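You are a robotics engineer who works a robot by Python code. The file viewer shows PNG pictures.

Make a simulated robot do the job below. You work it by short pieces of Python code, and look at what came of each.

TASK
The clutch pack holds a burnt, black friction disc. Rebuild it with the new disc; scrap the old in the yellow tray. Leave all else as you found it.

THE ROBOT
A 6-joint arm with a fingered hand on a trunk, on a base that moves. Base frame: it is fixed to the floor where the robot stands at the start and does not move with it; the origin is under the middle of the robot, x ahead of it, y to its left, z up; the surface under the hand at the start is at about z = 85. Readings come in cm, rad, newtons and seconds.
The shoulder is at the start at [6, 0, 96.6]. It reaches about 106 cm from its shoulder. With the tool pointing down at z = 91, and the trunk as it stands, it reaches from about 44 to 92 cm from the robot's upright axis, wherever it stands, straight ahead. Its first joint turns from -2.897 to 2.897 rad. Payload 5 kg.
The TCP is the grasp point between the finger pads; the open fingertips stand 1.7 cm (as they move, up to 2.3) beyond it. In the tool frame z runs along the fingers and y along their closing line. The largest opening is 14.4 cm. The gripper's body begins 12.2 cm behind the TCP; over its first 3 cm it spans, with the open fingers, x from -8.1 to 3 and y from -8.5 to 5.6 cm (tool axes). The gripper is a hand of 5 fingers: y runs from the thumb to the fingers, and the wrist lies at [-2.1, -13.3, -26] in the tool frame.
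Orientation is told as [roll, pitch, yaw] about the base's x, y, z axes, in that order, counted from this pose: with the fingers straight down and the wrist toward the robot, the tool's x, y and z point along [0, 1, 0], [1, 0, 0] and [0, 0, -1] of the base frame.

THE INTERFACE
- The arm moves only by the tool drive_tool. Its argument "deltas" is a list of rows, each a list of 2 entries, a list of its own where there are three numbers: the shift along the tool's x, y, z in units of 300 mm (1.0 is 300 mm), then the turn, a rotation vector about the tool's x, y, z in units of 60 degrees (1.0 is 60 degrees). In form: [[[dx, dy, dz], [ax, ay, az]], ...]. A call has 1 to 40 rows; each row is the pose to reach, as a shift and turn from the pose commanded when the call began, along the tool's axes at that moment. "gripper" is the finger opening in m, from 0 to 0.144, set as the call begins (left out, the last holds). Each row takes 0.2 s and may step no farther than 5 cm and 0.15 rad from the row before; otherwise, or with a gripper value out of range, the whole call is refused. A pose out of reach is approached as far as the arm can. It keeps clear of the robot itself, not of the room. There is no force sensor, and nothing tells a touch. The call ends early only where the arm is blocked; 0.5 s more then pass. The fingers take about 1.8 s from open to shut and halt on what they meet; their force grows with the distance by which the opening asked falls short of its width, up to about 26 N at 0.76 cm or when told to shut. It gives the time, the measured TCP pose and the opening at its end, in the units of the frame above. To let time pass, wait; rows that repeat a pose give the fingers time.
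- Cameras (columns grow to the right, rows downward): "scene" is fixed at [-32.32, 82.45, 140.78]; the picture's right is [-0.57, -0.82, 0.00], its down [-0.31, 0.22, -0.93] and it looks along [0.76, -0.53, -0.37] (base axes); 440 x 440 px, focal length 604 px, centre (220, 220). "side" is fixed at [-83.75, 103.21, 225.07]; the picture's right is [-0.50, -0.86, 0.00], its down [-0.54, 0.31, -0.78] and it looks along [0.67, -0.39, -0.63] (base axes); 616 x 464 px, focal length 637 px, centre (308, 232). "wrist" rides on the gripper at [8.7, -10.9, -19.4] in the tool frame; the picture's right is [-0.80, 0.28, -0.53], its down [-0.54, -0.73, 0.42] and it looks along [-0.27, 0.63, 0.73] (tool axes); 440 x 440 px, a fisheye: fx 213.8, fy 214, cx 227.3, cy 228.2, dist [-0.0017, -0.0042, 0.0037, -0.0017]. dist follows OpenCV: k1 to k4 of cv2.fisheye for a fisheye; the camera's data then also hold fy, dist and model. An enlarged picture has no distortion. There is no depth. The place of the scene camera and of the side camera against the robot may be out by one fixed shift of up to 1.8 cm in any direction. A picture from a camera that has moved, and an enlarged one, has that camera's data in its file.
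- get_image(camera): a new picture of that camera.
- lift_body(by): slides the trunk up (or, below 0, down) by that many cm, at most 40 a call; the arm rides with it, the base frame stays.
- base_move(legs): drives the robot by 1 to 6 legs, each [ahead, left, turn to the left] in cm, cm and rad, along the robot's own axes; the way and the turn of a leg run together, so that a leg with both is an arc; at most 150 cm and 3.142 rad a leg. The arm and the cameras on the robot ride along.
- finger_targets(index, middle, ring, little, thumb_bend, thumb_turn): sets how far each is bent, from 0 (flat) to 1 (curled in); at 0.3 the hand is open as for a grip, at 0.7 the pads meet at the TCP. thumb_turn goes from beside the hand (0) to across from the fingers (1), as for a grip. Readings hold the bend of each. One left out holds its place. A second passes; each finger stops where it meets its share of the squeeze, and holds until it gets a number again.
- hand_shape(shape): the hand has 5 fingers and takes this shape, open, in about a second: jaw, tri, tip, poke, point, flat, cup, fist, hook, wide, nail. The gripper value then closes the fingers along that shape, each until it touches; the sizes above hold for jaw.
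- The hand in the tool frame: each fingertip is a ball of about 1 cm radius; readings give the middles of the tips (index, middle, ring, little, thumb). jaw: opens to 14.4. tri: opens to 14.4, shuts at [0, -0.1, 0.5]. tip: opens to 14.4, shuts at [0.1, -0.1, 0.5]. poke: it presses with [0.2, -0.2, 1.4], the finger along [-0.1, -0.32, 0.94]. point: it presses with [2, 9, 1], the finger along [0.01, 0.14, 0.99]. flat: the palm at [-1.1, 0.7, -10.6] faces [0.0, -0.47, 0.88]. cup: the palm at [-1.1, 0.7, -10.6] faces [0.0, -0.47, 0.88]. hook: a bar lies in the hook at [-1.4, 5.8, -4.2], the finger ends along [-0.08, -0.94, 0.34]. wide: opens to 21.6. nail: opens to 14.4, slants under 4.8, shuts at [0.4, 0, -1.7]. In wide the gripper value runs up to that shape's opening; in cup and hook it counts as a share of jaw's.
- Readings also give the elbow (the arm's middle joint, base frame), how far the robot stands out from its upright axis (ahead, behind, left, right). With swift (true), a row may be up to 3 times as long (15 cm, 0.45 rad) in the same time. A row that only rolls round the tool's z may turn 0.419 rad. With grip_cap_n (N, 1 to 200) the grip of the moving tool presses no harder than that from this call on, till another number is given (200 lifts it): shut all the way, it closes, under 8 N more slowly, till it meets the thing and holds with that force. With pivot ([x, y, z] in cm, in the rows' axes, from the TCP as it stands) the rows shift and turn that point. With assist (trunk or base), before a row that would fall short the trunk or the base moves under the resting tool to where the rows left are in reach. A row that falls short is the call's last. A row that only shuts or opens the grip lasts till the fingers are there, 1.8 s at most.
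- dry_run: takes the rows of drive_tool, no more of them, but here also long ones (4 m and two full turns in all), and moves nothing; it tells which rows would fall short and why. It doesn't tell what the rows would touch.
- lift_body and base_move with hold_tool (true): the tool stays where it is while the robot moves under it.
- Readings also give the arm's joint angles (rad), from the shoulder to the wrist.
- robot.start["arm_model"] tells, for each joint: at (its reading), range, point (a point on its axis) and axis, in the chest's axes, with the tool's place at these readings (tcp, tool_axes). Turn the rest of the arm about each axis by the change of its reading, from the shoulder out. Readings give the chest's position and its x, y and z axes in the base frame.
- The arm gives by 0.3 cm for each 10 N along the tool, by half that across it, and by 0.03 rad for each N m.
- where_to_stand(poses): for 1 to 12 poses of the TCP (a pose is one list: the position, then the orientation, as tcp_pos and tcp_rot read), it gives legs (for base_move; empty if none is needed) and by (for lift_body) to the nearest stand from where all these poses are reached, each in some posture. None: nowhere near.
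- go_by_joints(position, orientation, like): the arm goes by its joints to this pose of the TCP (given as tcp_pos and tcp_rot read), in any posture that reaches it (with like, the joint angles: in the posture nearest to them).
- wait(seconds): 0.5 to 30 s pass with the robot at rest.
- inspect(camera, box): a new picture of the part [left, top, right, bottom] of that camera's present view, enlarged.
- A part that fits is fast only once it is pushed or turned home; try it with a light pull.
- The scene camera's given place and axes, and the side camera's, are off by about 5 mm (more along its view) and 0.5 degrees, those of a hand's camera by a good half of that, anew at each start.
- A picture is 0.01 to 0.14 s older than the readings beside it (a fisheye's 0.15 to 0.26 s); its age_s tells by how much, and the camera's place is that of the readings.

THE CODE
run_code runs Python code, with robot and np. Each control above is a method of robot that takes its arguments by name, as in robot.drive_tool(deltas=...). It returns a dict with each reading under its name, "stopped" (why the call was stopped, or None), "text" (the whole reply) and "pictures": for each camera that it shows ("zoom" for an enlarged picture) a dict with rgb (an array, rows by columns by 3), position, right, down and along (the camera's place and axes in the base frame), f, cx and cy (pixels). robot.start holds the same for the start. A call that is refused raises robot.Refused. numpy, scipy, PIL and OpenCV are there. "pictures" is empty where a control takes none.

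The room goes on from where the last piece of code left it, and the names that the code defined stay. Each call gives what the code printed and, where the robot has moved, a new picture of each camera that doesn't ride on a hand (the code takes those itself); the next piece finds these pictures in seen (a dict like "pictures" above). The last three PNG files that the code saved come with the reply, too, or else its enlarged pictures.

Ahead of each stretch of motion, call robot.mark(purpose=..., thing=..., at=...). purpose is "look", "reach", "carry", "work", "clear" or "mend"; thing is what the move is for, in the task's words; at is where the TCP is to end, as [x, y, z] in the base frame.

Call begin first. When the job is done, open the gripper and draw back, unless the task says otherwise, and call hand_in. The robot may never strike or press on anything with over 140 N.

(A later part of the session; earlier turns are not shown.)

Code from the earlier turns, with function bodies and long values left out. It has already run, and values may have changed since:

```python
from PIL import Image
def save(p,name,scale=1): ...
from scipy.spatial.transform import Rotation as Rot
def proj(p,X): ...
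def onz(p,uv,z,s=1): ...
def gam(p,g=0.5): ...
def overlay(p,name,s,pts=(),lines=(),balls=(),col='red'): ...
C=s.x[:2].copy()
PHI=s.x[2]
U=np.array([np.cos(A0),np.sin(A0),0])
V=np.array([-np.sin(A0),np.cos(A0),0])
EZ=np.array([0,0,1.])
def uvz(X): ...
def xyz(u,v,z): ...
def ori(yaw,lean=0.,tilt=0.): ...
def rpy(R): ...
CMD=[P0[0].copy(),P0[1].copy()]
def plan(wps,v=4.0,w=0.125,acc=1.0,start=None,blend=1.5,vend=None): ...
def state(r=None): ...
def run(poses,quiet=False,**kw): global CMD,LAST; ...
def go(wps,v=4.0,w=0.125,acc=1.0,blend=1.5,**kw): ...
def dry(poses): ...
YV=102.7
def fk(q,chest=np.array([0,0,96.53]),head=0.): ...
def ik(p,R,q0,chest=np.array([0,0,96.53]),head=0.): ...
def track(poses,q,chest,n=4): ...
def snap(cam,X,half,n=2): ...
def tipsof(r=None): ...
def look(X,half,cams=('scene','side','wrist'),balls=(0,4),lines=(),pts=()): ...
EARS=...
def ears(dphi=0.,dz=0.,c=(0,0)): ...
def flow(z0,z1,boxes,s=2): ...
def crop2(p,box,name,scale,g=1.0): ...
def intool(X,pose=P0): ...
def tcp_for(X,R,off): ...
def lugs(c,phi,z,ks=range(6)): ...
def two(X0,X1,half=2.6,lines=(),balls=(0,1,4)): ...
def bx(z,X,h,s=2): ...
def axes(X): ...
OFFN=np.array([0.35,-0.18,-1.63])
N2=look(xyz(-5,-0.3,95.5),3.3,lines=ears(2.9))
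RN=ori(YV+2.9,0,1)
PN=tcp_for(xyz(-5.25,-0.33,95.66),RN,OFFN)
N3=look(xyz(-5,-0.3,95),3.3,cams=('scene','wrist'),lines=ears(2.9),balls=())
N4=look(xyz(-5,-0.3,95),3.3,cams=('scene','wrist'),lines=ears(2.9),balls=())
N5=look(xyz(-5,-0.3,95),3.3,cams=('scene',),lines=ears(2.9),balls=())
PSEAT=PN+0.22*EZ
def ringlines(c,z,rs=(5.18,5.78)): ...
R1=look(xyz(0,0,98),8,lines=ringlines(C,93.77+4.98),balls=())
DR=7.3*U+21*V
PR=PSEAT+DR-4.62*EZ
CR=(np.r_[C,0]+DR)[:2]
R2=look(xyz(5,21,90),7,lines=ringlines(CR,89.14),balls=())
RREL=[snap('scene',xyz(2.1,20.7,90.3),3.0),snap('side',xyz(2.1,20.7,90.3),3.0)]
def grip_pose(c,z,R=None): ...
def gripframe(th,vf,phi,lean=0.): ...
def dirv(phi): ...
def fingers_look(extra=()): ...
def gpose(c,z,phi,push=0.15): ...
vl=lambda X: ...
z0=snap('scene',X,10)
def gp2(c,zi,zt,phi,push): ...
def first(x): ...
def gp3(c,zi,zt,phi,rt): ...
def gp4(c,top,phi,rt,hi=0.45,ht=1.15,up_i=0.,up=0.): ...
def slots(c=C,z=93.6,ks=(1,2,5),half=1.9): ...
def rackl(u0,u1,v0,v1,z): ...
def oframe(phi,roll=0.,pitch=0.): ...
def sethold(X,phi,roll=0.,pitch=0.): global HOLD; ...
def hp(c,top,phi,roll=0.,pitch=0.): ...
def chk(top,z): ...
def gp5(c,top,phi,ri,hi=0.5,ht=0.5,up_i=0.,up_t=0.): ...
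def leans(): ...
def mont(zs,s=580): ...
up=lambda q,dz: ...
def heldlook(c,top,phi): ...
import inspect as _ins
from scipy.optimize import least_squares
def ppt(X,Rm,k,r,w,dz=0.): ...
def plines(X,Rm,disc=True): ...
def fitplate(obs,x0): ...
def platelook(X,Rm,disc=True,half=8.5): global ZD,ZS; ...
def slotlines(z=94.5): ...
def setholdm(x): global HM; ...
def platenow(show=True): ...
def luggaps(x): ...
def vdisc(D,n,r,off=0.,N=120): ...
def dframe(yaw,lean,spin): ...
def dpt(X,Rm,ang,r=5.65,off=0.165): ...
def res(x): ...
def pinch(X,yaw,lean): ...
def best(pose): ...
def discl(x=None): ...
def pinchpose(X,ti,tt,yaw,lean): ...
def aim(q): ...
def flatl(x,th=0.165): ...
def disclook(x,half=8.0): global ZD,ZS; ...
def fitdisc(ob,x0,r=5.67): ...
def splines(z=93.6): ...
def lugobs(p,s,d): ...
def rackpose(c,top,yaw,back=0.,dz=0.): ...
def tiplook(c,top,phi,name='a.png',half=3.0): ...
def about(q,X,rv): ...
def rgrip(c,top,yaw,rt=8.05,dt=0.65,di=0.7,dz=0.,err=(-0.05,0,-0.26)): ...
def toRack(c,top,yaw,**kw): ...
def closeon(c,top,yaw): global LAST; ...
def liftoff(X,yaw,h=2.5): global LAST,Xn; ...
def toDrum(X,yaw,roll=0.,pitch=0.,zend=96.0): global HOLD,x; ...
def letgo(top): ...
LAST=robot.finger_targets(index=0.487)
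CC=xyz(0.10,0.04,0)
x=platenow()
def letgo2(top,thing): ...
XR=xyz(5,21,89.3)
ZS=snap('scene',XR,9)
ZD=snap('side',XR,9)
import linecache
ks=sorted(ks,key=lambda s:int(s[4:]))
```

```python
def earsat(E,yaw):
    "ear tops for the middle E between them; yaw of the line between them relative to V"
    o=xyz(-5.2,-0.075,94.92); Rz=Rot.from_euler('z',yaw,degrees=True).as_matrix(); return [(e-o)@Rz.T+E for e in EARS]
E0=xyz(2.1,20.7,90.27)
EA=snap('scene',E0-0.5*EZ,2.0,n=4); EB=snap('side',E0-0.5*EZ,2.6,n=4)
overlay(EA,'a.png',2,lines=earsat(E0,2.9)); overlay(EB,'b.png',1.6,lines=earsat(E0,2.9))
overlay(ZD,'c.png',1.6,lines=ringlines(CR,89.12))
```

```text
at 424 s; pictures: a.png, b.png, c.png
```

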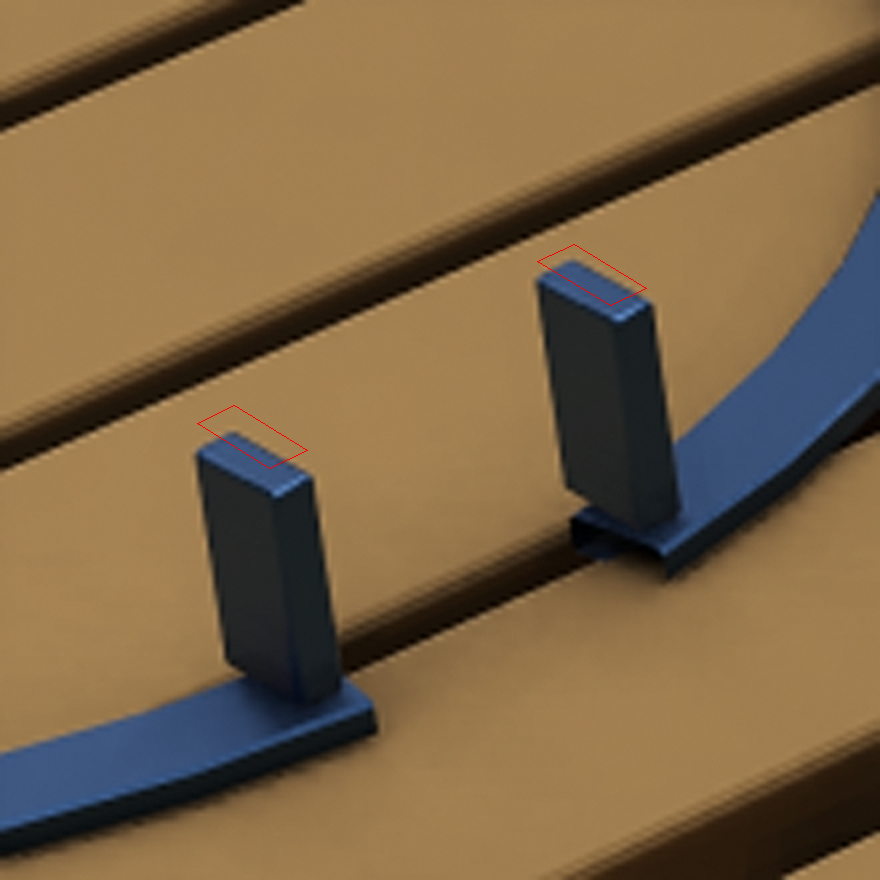

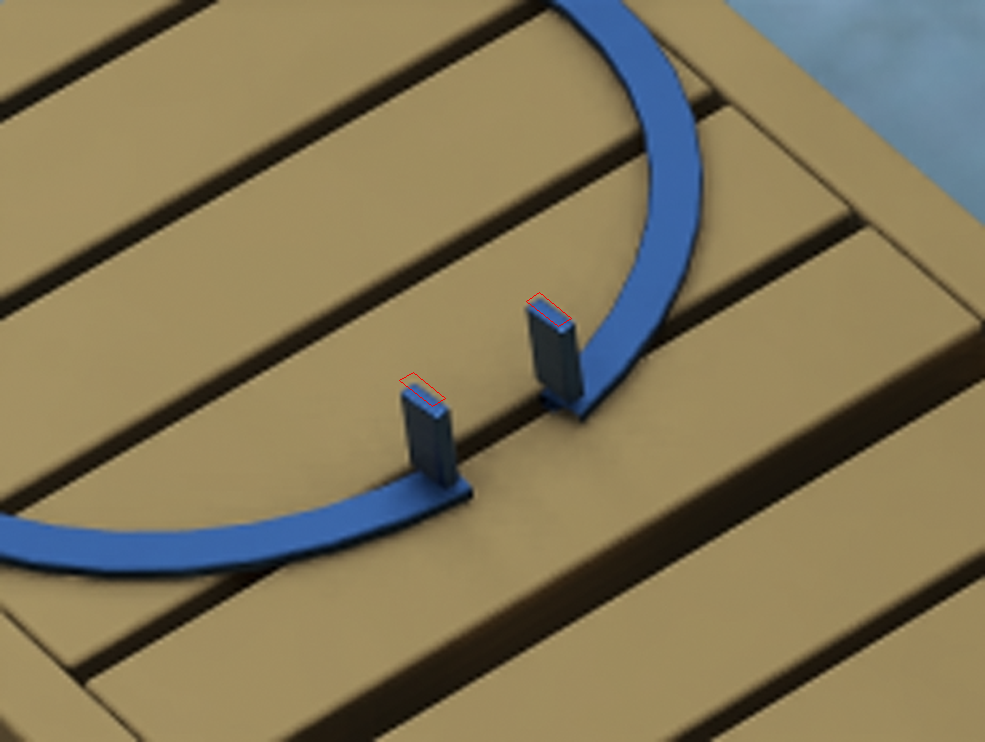

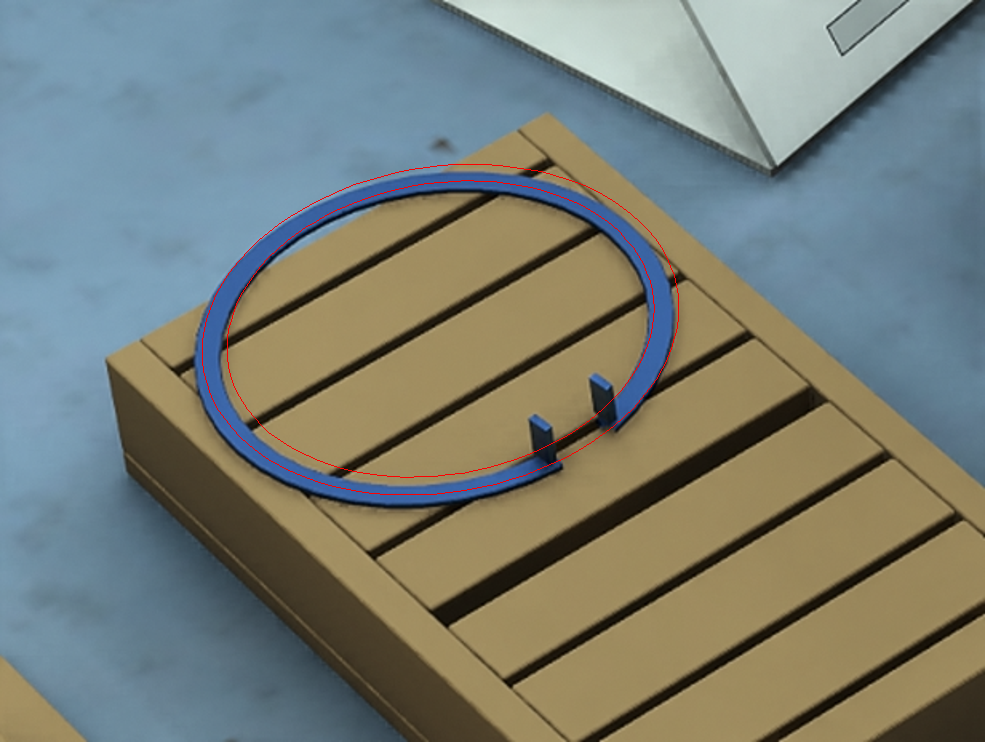

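```python
pa=[[(196,451),(233,432),(314,478),(277,497)],[(536,278),(572,260),(654,304),(618,322)]]
pb=[[(402,391),(415,383),(450,409),(437,417)],[(527,306),(540,298),(574,324),(562,332)]]
def res(x):
    Es=earsat(x[:3],x[3]); return np.concatenate([(proj(p,Es[i][:4])*s-np.array(q[i])).ravel()*wt for p,s,q,wt in ((EA,2,pa,0.4),(EB,1.6,pb,1)) for i in (0,1)])
r=least_squares(res,np.r_[E0,3]); print(uvz(r.x[:3]),r.x[3],np.abs(r.fun).max()); EF=r.x.copy()
r2=least_squares(lambda y:res(np.r_[y[:2],90.27,y[2]]),np.r_[E0[:2],3]); print('z fixed',uvz(np.r_[r2.x[:2],90.27]),r2.x[2],np.abs(r2.fun).max())
# ring centre from the blue mask in the side picture
im=ZD['rgb'].astype(float); m=(im[...,2]>140)&(im[...,0]<85)&(im[...,1]<120)
ys,xs=np.nonzero(m); zr=EF[2]-1.15
Pts=np.array([onz(ZD,(a+0.5,b+0.5),zr) for a,b in zip(xs[::5],ys[::5])]); d=np.linalg.norm(Pts[:,:2]-CR,axis=1); Pts=Pts[(d>4.7)&(d<6.3)]
rr=least_squares(lambda y:np.linalg.norm(Pts[:,:2]-y[:2],axis=1)-y[2],np.r_[CR,5.5],loss='soft_l1',f_scale=0.3); print('ring',uvz(np.r_[rr.x[:2],zr]),rr.x[2],len(Pts))
dv=uvz(np.r_[rr.x[:2],zr])-uvz(EF[:3]); print(dv,np.degrees(np.arctan2(dv[1],dv[0])),np.hypot(*dv[:2]))
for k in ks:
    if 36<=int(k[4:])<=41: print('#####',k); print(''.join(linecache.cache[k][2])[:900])
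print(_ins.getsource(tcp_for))
```

```text
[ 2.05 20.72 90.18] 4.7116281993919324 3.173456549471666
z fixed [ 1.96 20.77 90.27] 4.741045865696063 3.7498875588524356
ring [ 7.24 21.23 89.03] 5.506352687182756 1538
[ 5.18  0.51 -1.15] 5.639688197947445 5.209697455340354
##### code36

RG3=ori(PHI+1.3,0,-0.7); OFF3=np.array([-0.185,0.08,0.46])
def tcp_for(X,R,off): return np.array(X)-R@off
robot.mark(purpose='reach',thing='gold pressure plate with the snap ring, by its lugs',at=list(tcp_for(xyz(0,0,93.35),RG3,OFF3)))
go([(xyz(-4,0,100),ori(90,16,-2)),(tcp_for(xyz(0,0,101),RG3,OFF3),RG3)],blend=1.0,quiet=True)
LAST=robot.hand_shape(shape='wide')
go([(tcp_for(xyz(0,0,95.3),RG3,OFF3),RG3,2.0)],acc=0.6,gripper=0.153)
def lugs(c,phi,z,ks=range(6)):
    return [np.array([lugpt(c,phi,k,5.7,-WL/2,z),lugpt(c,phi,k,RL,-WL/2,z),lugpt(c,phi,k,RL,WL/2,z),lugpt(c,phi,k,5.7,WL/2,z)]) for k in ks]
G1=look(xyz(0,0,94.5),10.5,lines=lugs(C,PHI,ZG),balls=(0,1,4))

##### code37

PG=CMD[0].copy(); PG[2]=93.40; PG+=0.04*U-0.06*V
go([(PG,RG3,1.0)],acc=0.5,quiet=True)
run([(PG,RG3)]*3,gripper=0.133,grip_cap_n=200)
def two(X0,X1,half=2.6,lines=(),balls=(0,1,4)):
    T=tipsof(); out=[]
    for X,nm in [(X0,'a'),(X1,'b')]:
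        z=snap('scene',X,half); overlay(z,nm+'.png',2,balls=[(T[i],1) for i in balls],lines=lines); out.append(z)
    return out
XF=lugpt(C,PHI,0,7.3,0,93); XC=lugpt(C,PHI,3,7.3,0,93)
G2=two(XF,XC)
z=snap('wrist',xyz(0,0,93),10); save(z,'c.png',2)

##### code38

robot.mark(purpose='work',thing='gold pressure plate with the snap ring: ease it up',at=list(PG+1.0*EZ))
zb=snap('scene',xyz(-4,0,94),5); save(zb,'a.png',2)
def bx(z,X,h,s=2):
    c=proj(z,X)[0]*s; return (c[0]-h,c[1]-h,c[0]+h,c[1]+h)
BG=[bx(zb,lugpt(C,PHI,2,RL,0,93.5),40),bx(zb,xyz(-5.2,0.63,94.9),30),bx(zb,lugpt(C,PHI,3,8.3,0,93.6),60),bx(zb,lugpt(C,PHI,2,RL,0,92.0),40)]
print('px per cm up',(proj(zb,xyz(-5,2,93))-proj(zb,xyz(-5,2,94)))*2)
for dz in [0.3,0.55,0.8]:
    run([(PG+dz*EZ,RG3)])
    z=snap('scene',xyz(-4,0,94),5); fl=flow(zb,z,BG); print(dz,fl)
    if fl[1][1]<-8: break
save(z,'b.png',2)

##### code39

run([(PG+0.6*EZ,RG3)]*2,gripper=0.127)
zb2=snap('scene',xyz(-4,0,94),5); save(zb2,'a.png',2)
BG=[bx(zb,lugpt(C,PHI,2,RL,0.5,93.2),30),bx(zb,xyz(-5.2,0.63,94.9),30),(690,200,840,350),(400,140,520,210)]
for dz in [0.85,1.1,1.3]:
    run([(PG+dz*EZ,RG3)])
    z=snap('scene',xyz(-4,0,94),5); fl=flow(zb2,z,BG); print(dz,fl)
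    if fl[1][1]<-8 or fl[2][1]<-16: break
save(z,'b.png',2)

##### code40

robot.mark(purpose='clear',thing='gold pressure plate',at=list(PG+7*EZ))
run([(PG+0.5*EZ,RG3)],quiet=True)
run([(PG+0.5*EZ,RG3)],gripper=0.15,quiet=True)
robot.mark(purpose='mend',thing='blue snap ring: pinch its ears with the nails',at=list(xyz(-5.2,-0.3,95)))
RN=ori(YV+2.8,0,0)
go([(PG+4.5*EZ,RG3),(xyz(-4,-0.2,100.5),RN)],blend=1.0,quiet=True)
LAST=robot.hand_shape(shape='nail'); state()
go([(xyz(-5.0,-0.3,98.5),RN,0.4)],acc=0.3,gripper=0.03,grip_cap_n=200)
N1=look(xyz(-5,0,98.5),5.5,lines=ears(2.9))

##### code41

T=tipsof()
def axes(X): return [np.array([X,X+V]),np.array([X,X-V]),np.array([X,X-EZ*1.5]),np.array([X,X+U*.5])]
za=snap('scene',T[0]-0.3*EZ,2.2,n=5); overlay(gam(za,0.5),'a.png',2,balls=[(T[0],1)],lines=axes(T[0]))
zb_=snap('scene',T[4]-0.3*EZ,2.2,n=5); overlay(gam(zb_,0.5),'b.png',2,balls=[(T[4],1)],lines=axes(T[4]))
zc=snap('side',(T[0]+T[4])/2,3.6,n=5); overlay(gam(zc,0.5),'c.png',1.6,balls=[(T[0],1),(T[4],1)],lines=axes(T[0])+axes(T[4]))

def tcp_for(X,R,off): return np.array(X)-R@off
at 424 s; pictures: none, as the robot has not moved
```

```python
mont([z0 if 'z0' in globals() and isinstance(z0,dict) else N2[0],N3[0],N4[0]],600).save('a.png')
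mont([N5[0],R2[0],RREL[0]],600).save('b.png')
mont([R1[0],R1[2],N4[1]],600).save('c.png')
for nm,zs in (('N2',N2),('N3',N3),('N4',N4),('R1',R1),('R2',R2)):
    for z in zs:
        if z.get('pose') is not None: print(nm,uvz(z['pose'][0]))
```

```text
N2 [-4.7  -0.29 94.81]
N3 [-4.85 -0.23 94.3 ]
N4 [-4.81 -0.2  94.34]
R1 [-4.84 -0.15 99.38]
R2 [ 2.47 20.9  89.88]
at 424 s; pictures: a.png, b.png, c.png
```

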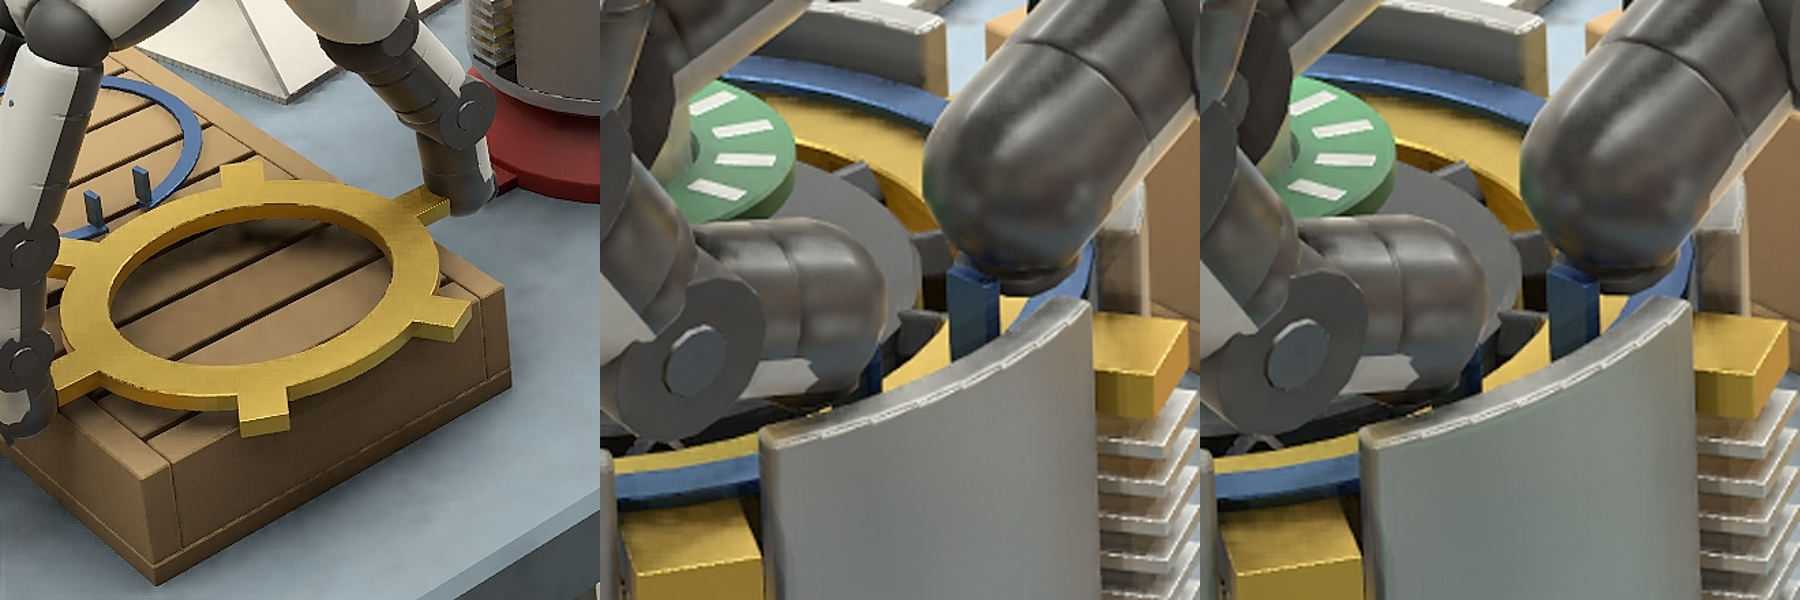

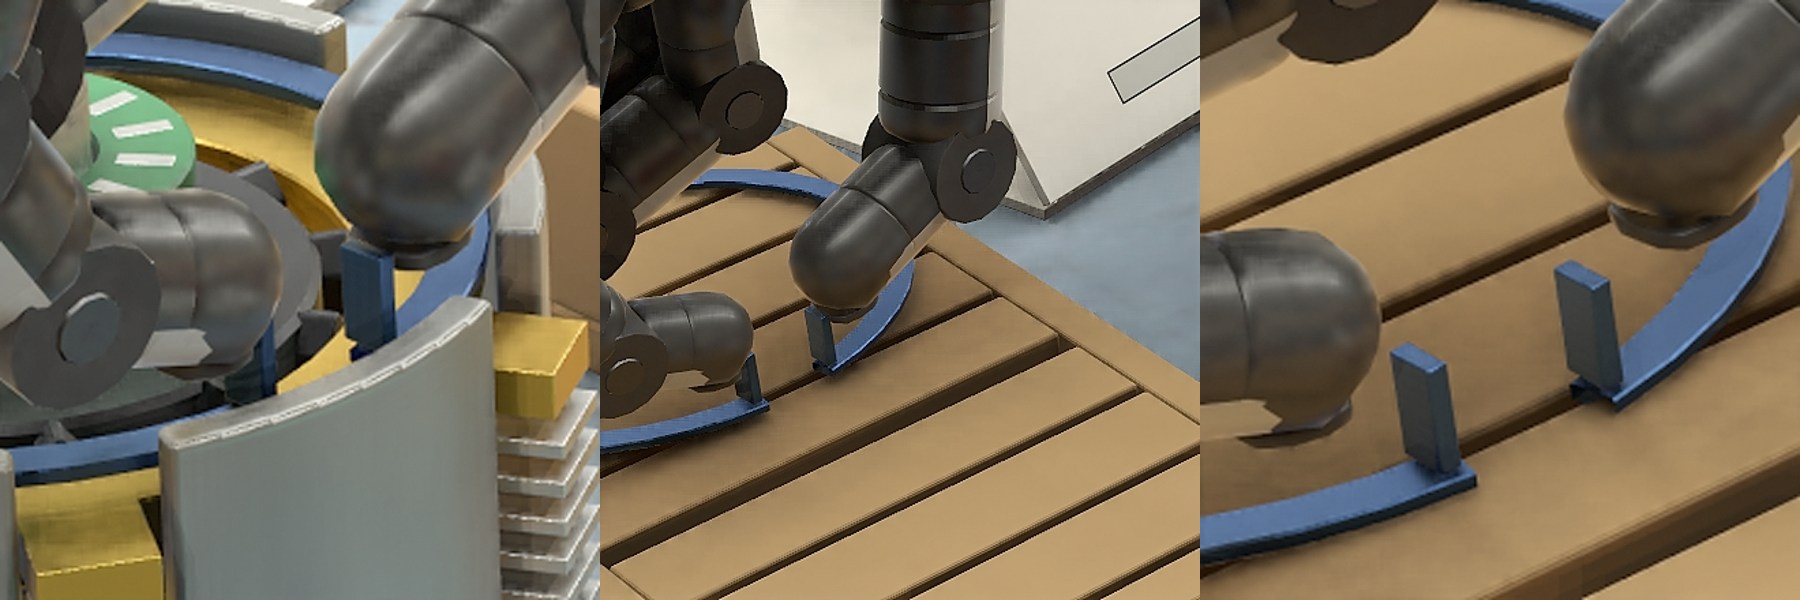

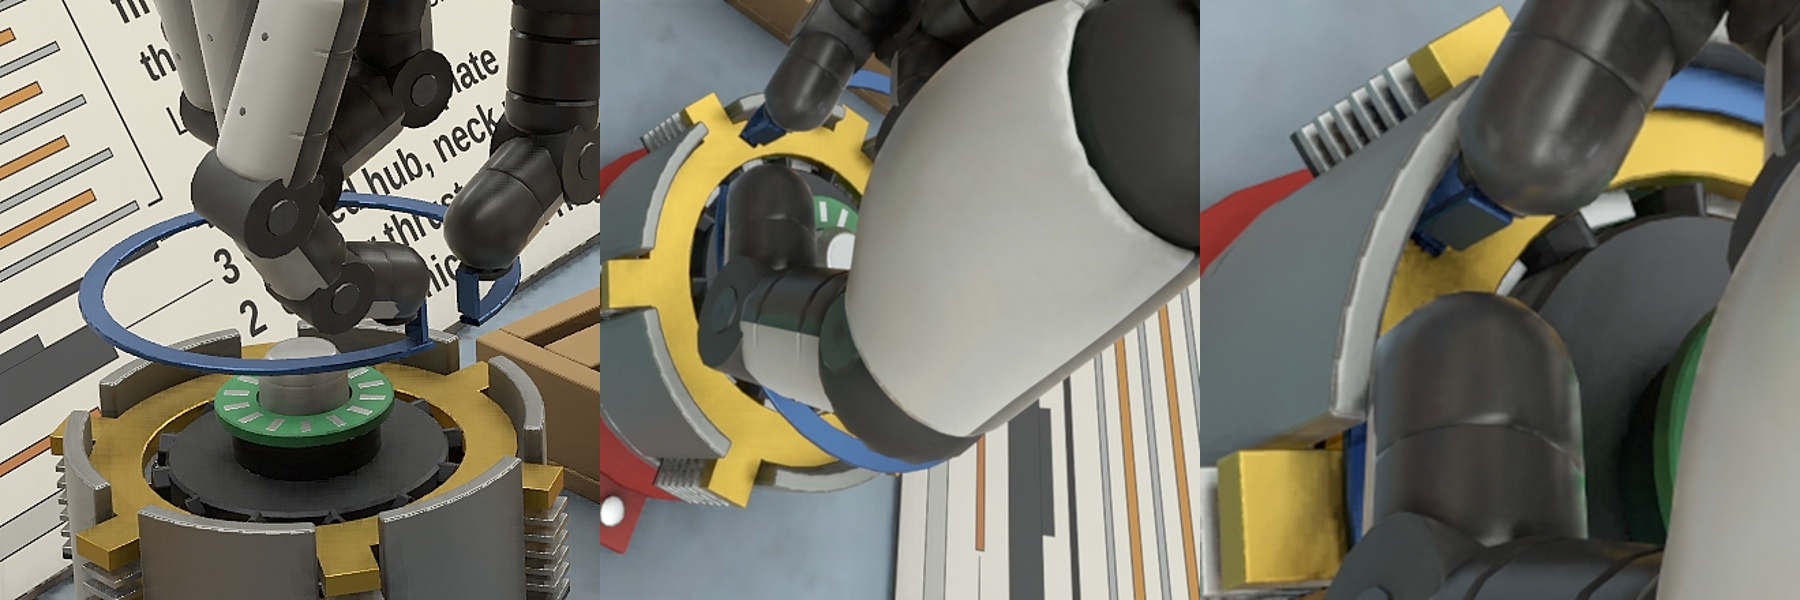

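```python
YR=5.2
RN2=ori(YV+YR,0,1); EM=EF[:3].copy()
Rz=Rot.from_euler('z',YR-2.9,degrees=True).as_matrix()
PGR=EM+Rz@(0.36*U+0.12*V)-0.70*EZ     # command; the arm stands about 0.13 higher than this in the cameras' frame
print(uvz(PGR),uvz(PR))
robot.mark(purpose='reach',thing='blue snap ring, by its ears',at=list(map(float,PGR)))
wps=[up(tuple(CMD),2.6),(xyz(2.2,17,98.0),ori(YV-6,0,0)),(PGR+5.5*EZ,RN2)]
P=plan(wps,v=4,w=0.125,acc=1.0,blend=1.0)
tips=np.array(LAST['fingertips'])
cl=min(max(np.linalg.norm(t[:2]-C[:2])-7.45,t[2]-(97.45 if np.linalg.norm(t[:2]-C[:2])<3.5 else 95.5)) for p,R in P for t in p+tips@R.T); print(cl); assert cl>0.5
run(P,quiet=True)
LAST=robot.hand_shape(shape='nail')
go([(PGR+3.5*EZ,RN2,0.35),(PGR+0.6*EZ,RN2,0.8)],v=0.8,acc=0.4,blend=0.2,gripper=0.021)
def earlook(E,yaw,half=2.6,third='wrist'):
    global EA,EB
    EA=snap('scene',E,half,n=3); EB=snap('side',E,3.2,n=3); L=earsat(E,yaw)
    overlay(gam(EA,0.7),'a.png',2,lines=L); overlay(gam(EB,0.7),'b.png',1.6,lines=L)
    zw=snap('wrist',E,3.5,n=2); overlay(gam(zw,0.7),'c.png',2,lines=L)
earlook(EM,YR)
```

```text
[ 2.41 20.85 89.48] [ 2.39 20.84 89.63]
0.9289583133059978
t 430.4 tcp uvz [ 2.42 20.73 90.2 ] err [-0.02  0.12 -0.12] rot err deg [-0.13 -0.07  0.3 ] w 2.04 stopped None
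 tips uvz [[1.9, 22.44, 91.96], [3.69, 20.3, 97.18], [6.01, 20.32, 98.42], [7.73, 20.24, 99.14], [2.22, 18.9, 92.24]]
 tool [[0.37, 1.72, -1.79], [-1.22, -0.65, -6.97], [-3.53, -0.85, -8.21], [-5.23, -1.09, -8.93], [0.37, -1.84, -2.01]] [0.74, 0.95, 0.96, 0.97, 0.51, 1.0] q [-0.803, 0.846, 0.0, 0.829, 0.187, 1.417, -1.627]
at 430 s; pictures: scene, side, a.png, b.png, c.png
```

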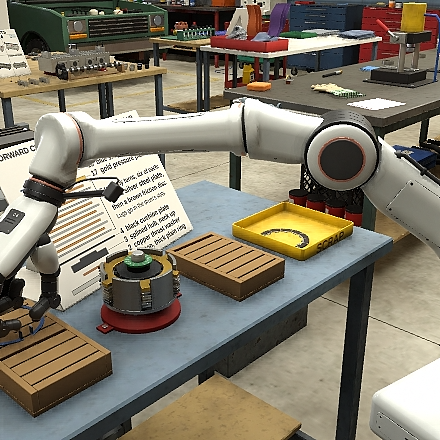

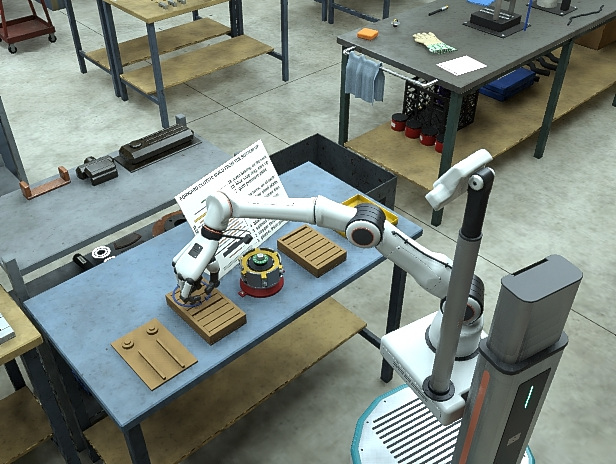

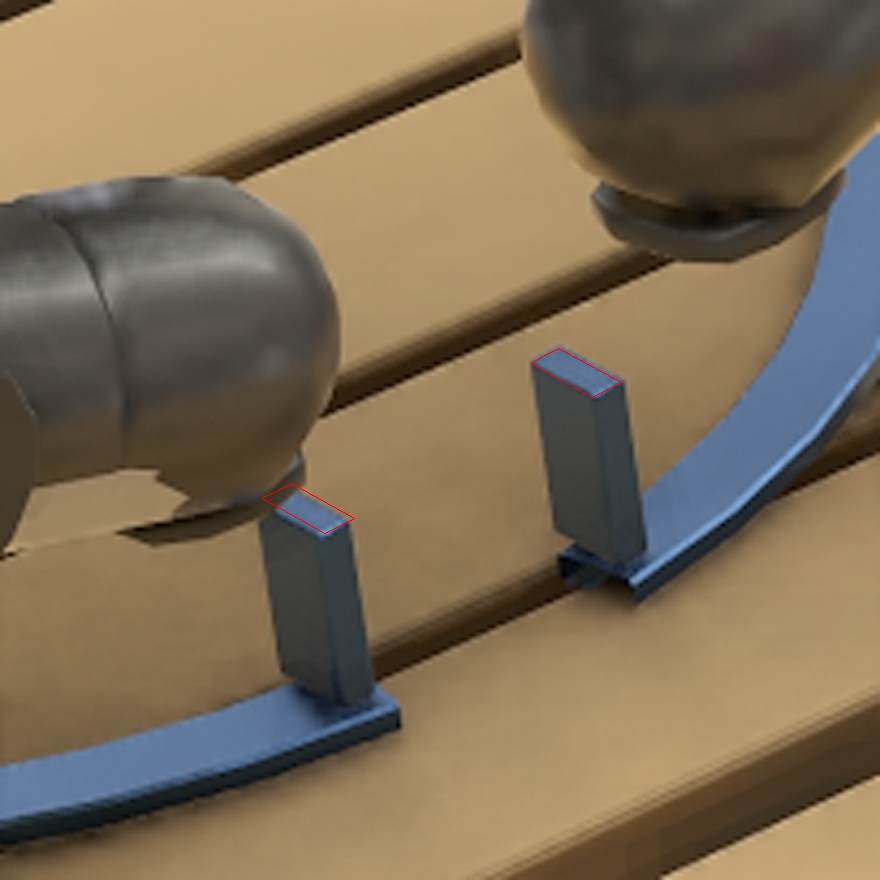

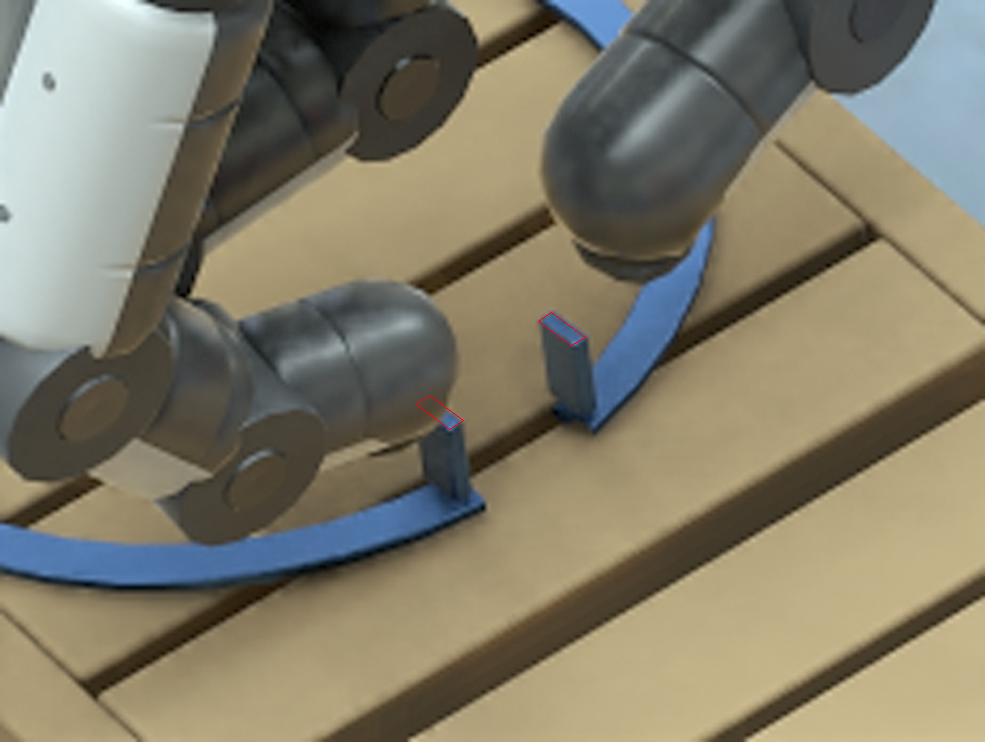

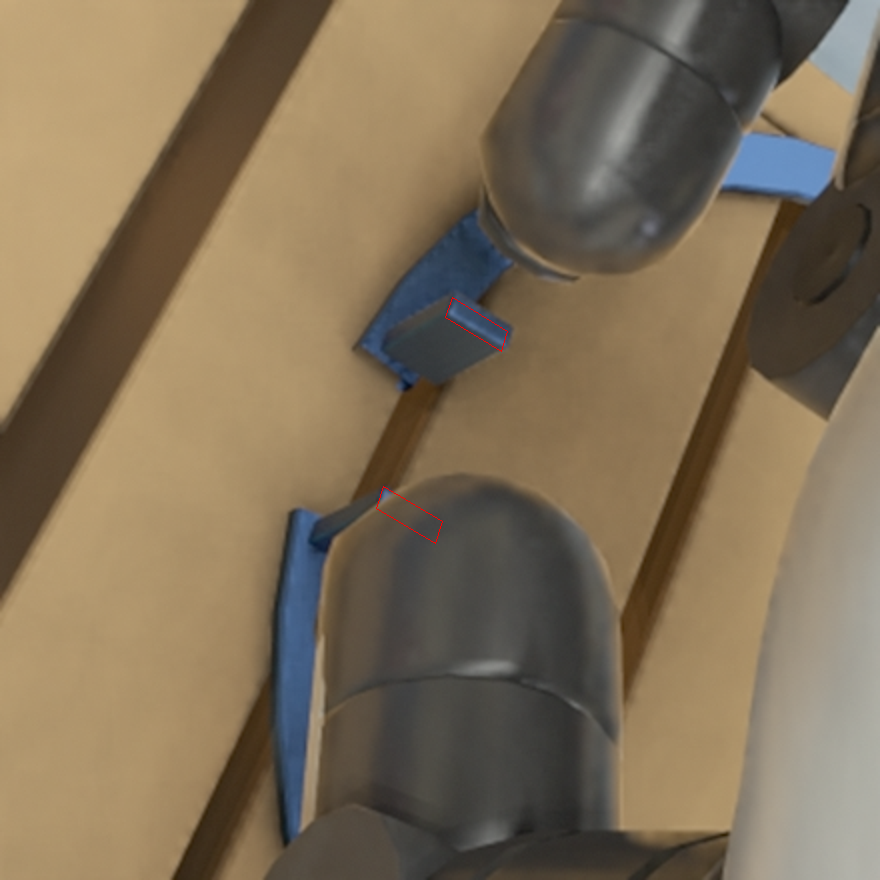

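```python
PGR2=PGR+0.04*V
go([(PGR2,RN2,0.4)],acc=0.3)
zpre=snap('scene',EM,2.6,n=2)
robot.mark(purpose='work',thing='blue snap ring: squeeze its ears',at=list(map(float,PGR2)))
run([(PGR2,RN2)]*3,gripper=0.0,grip_cap_n=7)
earlook(EM,YR)
Mo=Image.new('RGB',(1760,880)); Mo.paste(Image.fromarray(gam(zpre,0.7)['rgb']).resize((880,880),Image.BICUBIC),(0,0)); Mo.paste(Image.open('a.png'),(880,0)); Mo.save('a.png')
```

```text
t 431.2 tcp uvz [ 2.39 20.93 89.71] err [ 0.02 -0.04 -0.23] rot err deg [-0.13 -0.07  0.3 ] w 1.98 stopped None
 tips uvz [[1.88, 23.02, 91.4], [3.77, 20.57, 96.37], [5.99, 20.39, 97.63], [7.65, 20.3, 98.48], [2.25, 18.73, 91.55]]
 tool [[0.32, 2.1, -1.72], [-1.34, -0.58, -6.65], [-3.53, -0.97, -7.91], [-5.18, -1.22, -8.76], [0.33, -2.21, -1.81]] [0.72, 0.93, 0.95, 0.96, 0.49, 1.0] q [-0.805, 0.852, 0.0, 0.834, 0.192, 1.407, -1.627]
t 432.7 tcp uvz [ 2.44 20.93 89.69] err [-0.03 -0.04 -0.21] rot err deg [-0.14 -0.01  0.3 ] w 1.43 stopped None
 tips uvz [[1.85, 22.63, 91.29], [3.67, 20.68, 97.78], [5.99, 20.46, 98.58], [7.7, 20.67, 99.44], [2.32, 19.0, 91.5]]
 tool [[0.44, 1.72, -1.63], [-1.2, -0.48, -8.08], [-3.5, -0.91, -8.88], [-5.22, -0.87, -9.74], [0.29, -1.94, -1.78]] [0.73, 0.99, 1.0, 1.0, 0.51, 1.0] q [-0.803, 0.853, 0.0, 0.833, 0.194, 1.407, -1.627]
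at 433 s; pictures: scene, side, b.png, c.png, a.png
```

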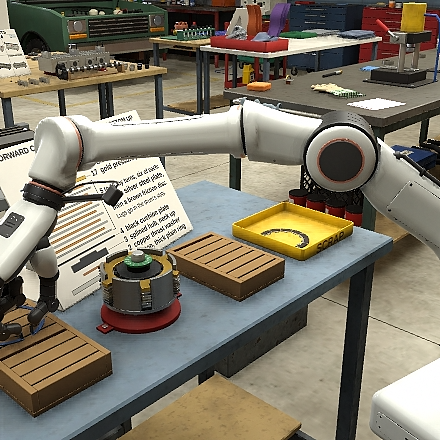

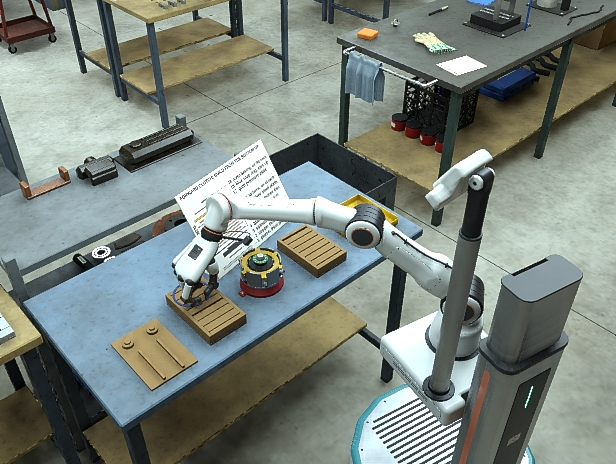

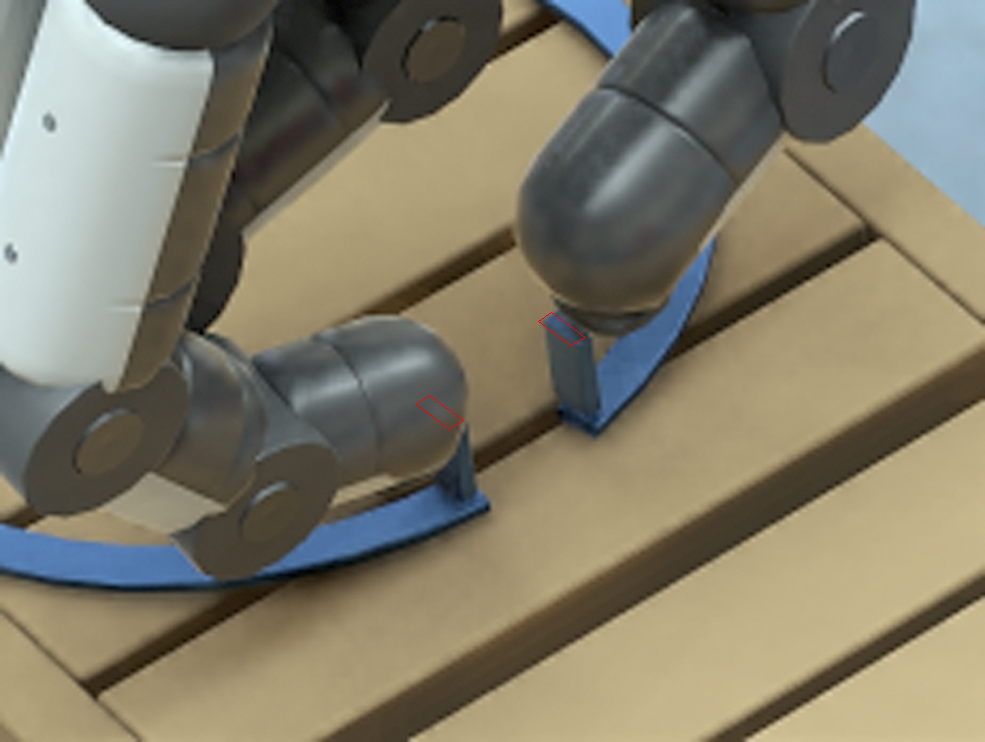

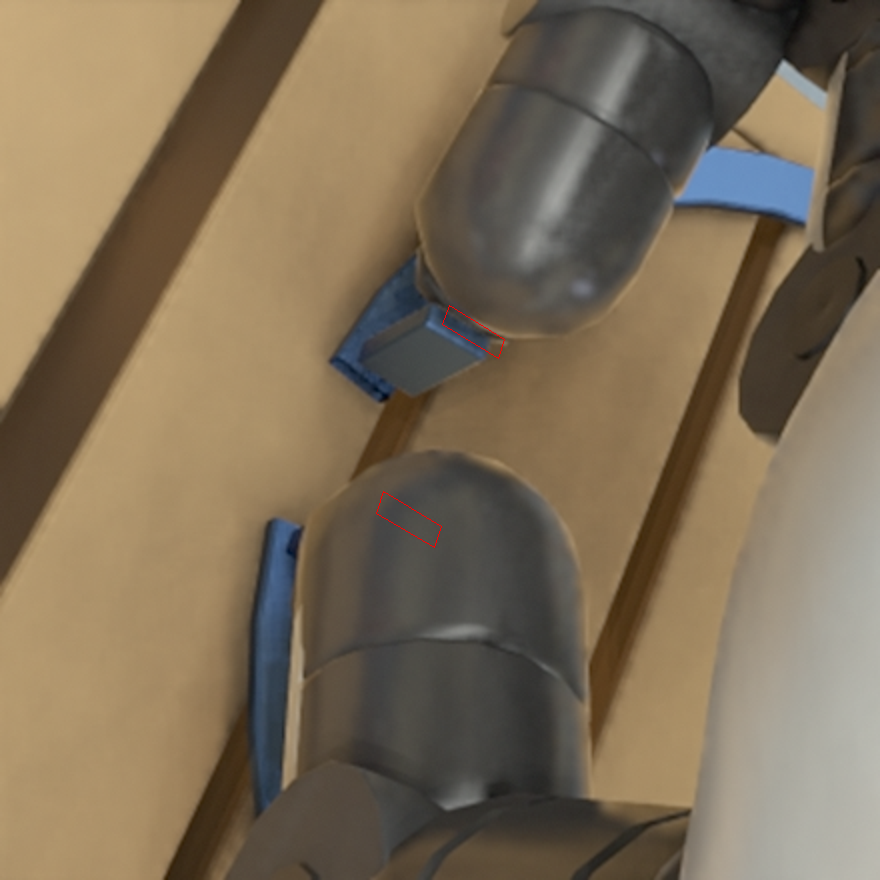

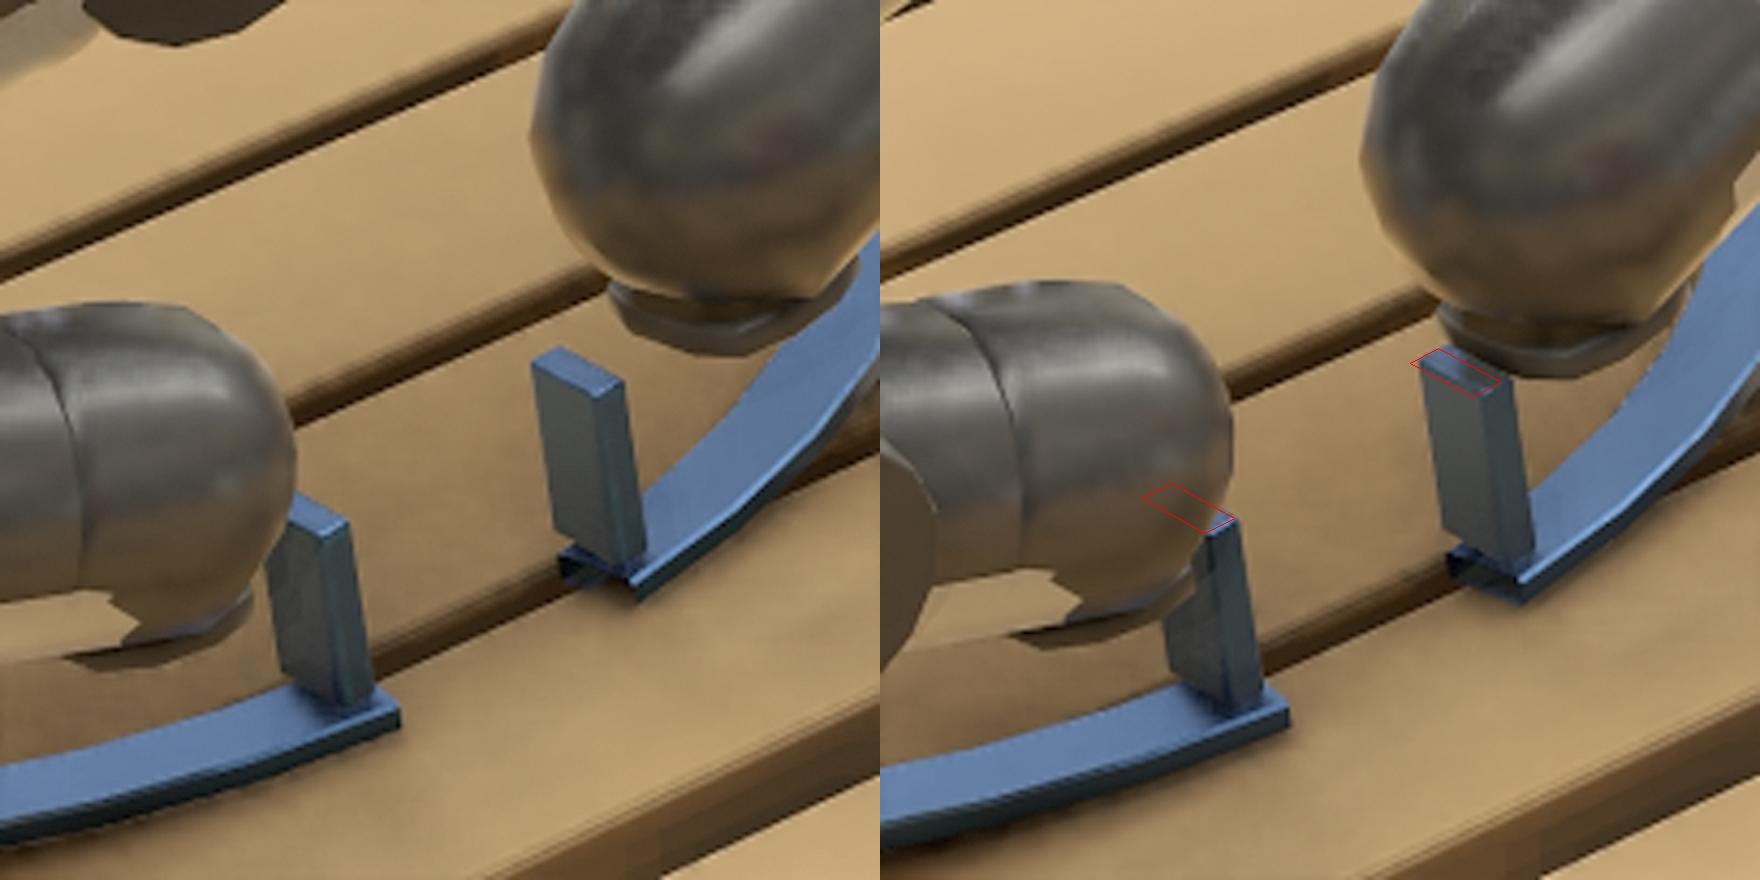

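```python
def crop(z,X,half,size=880):
    c=proj(z,X)[0]; h=half*z['f']/np.linalg.norm(X-z['position'])
    return Image.fromarray(gam(z,0.7)['rgb']).transform((size,size),Image.EXTENT,(c[0]-h,c[1]-h,c[0]+h,c[1]+h),Image.BICUBIC)
Mo=Image.new('RGB',(1760,880)); Mo.paste(crop(R2[0],EM,2.6),(0,0)); Mo.paste(crop(EA,EM,2.6),(880,0)); Mo.save('a.png')
Mo=Image.new('RGB',(1760,880)); Mo.paste(crop(R2[1],EM,2.6),(0,0)); Mo.paste(crop(EB,EM,2.6),(880,0)); Mo.save('b.png')
Mo=Image.new('RGB',(1760,880)); Mo.paste(crop(N4[0],xyz(-5.19,-0.34,94.92),2.6),(0,0)); Mo.paste(crop(N5[0],xyz(-5.19,-0.34,95.3),2.6),(880,0)); Mo.save('c.png')
```

```text
at 433 s; pictures: a.png, b.png, c.png
```

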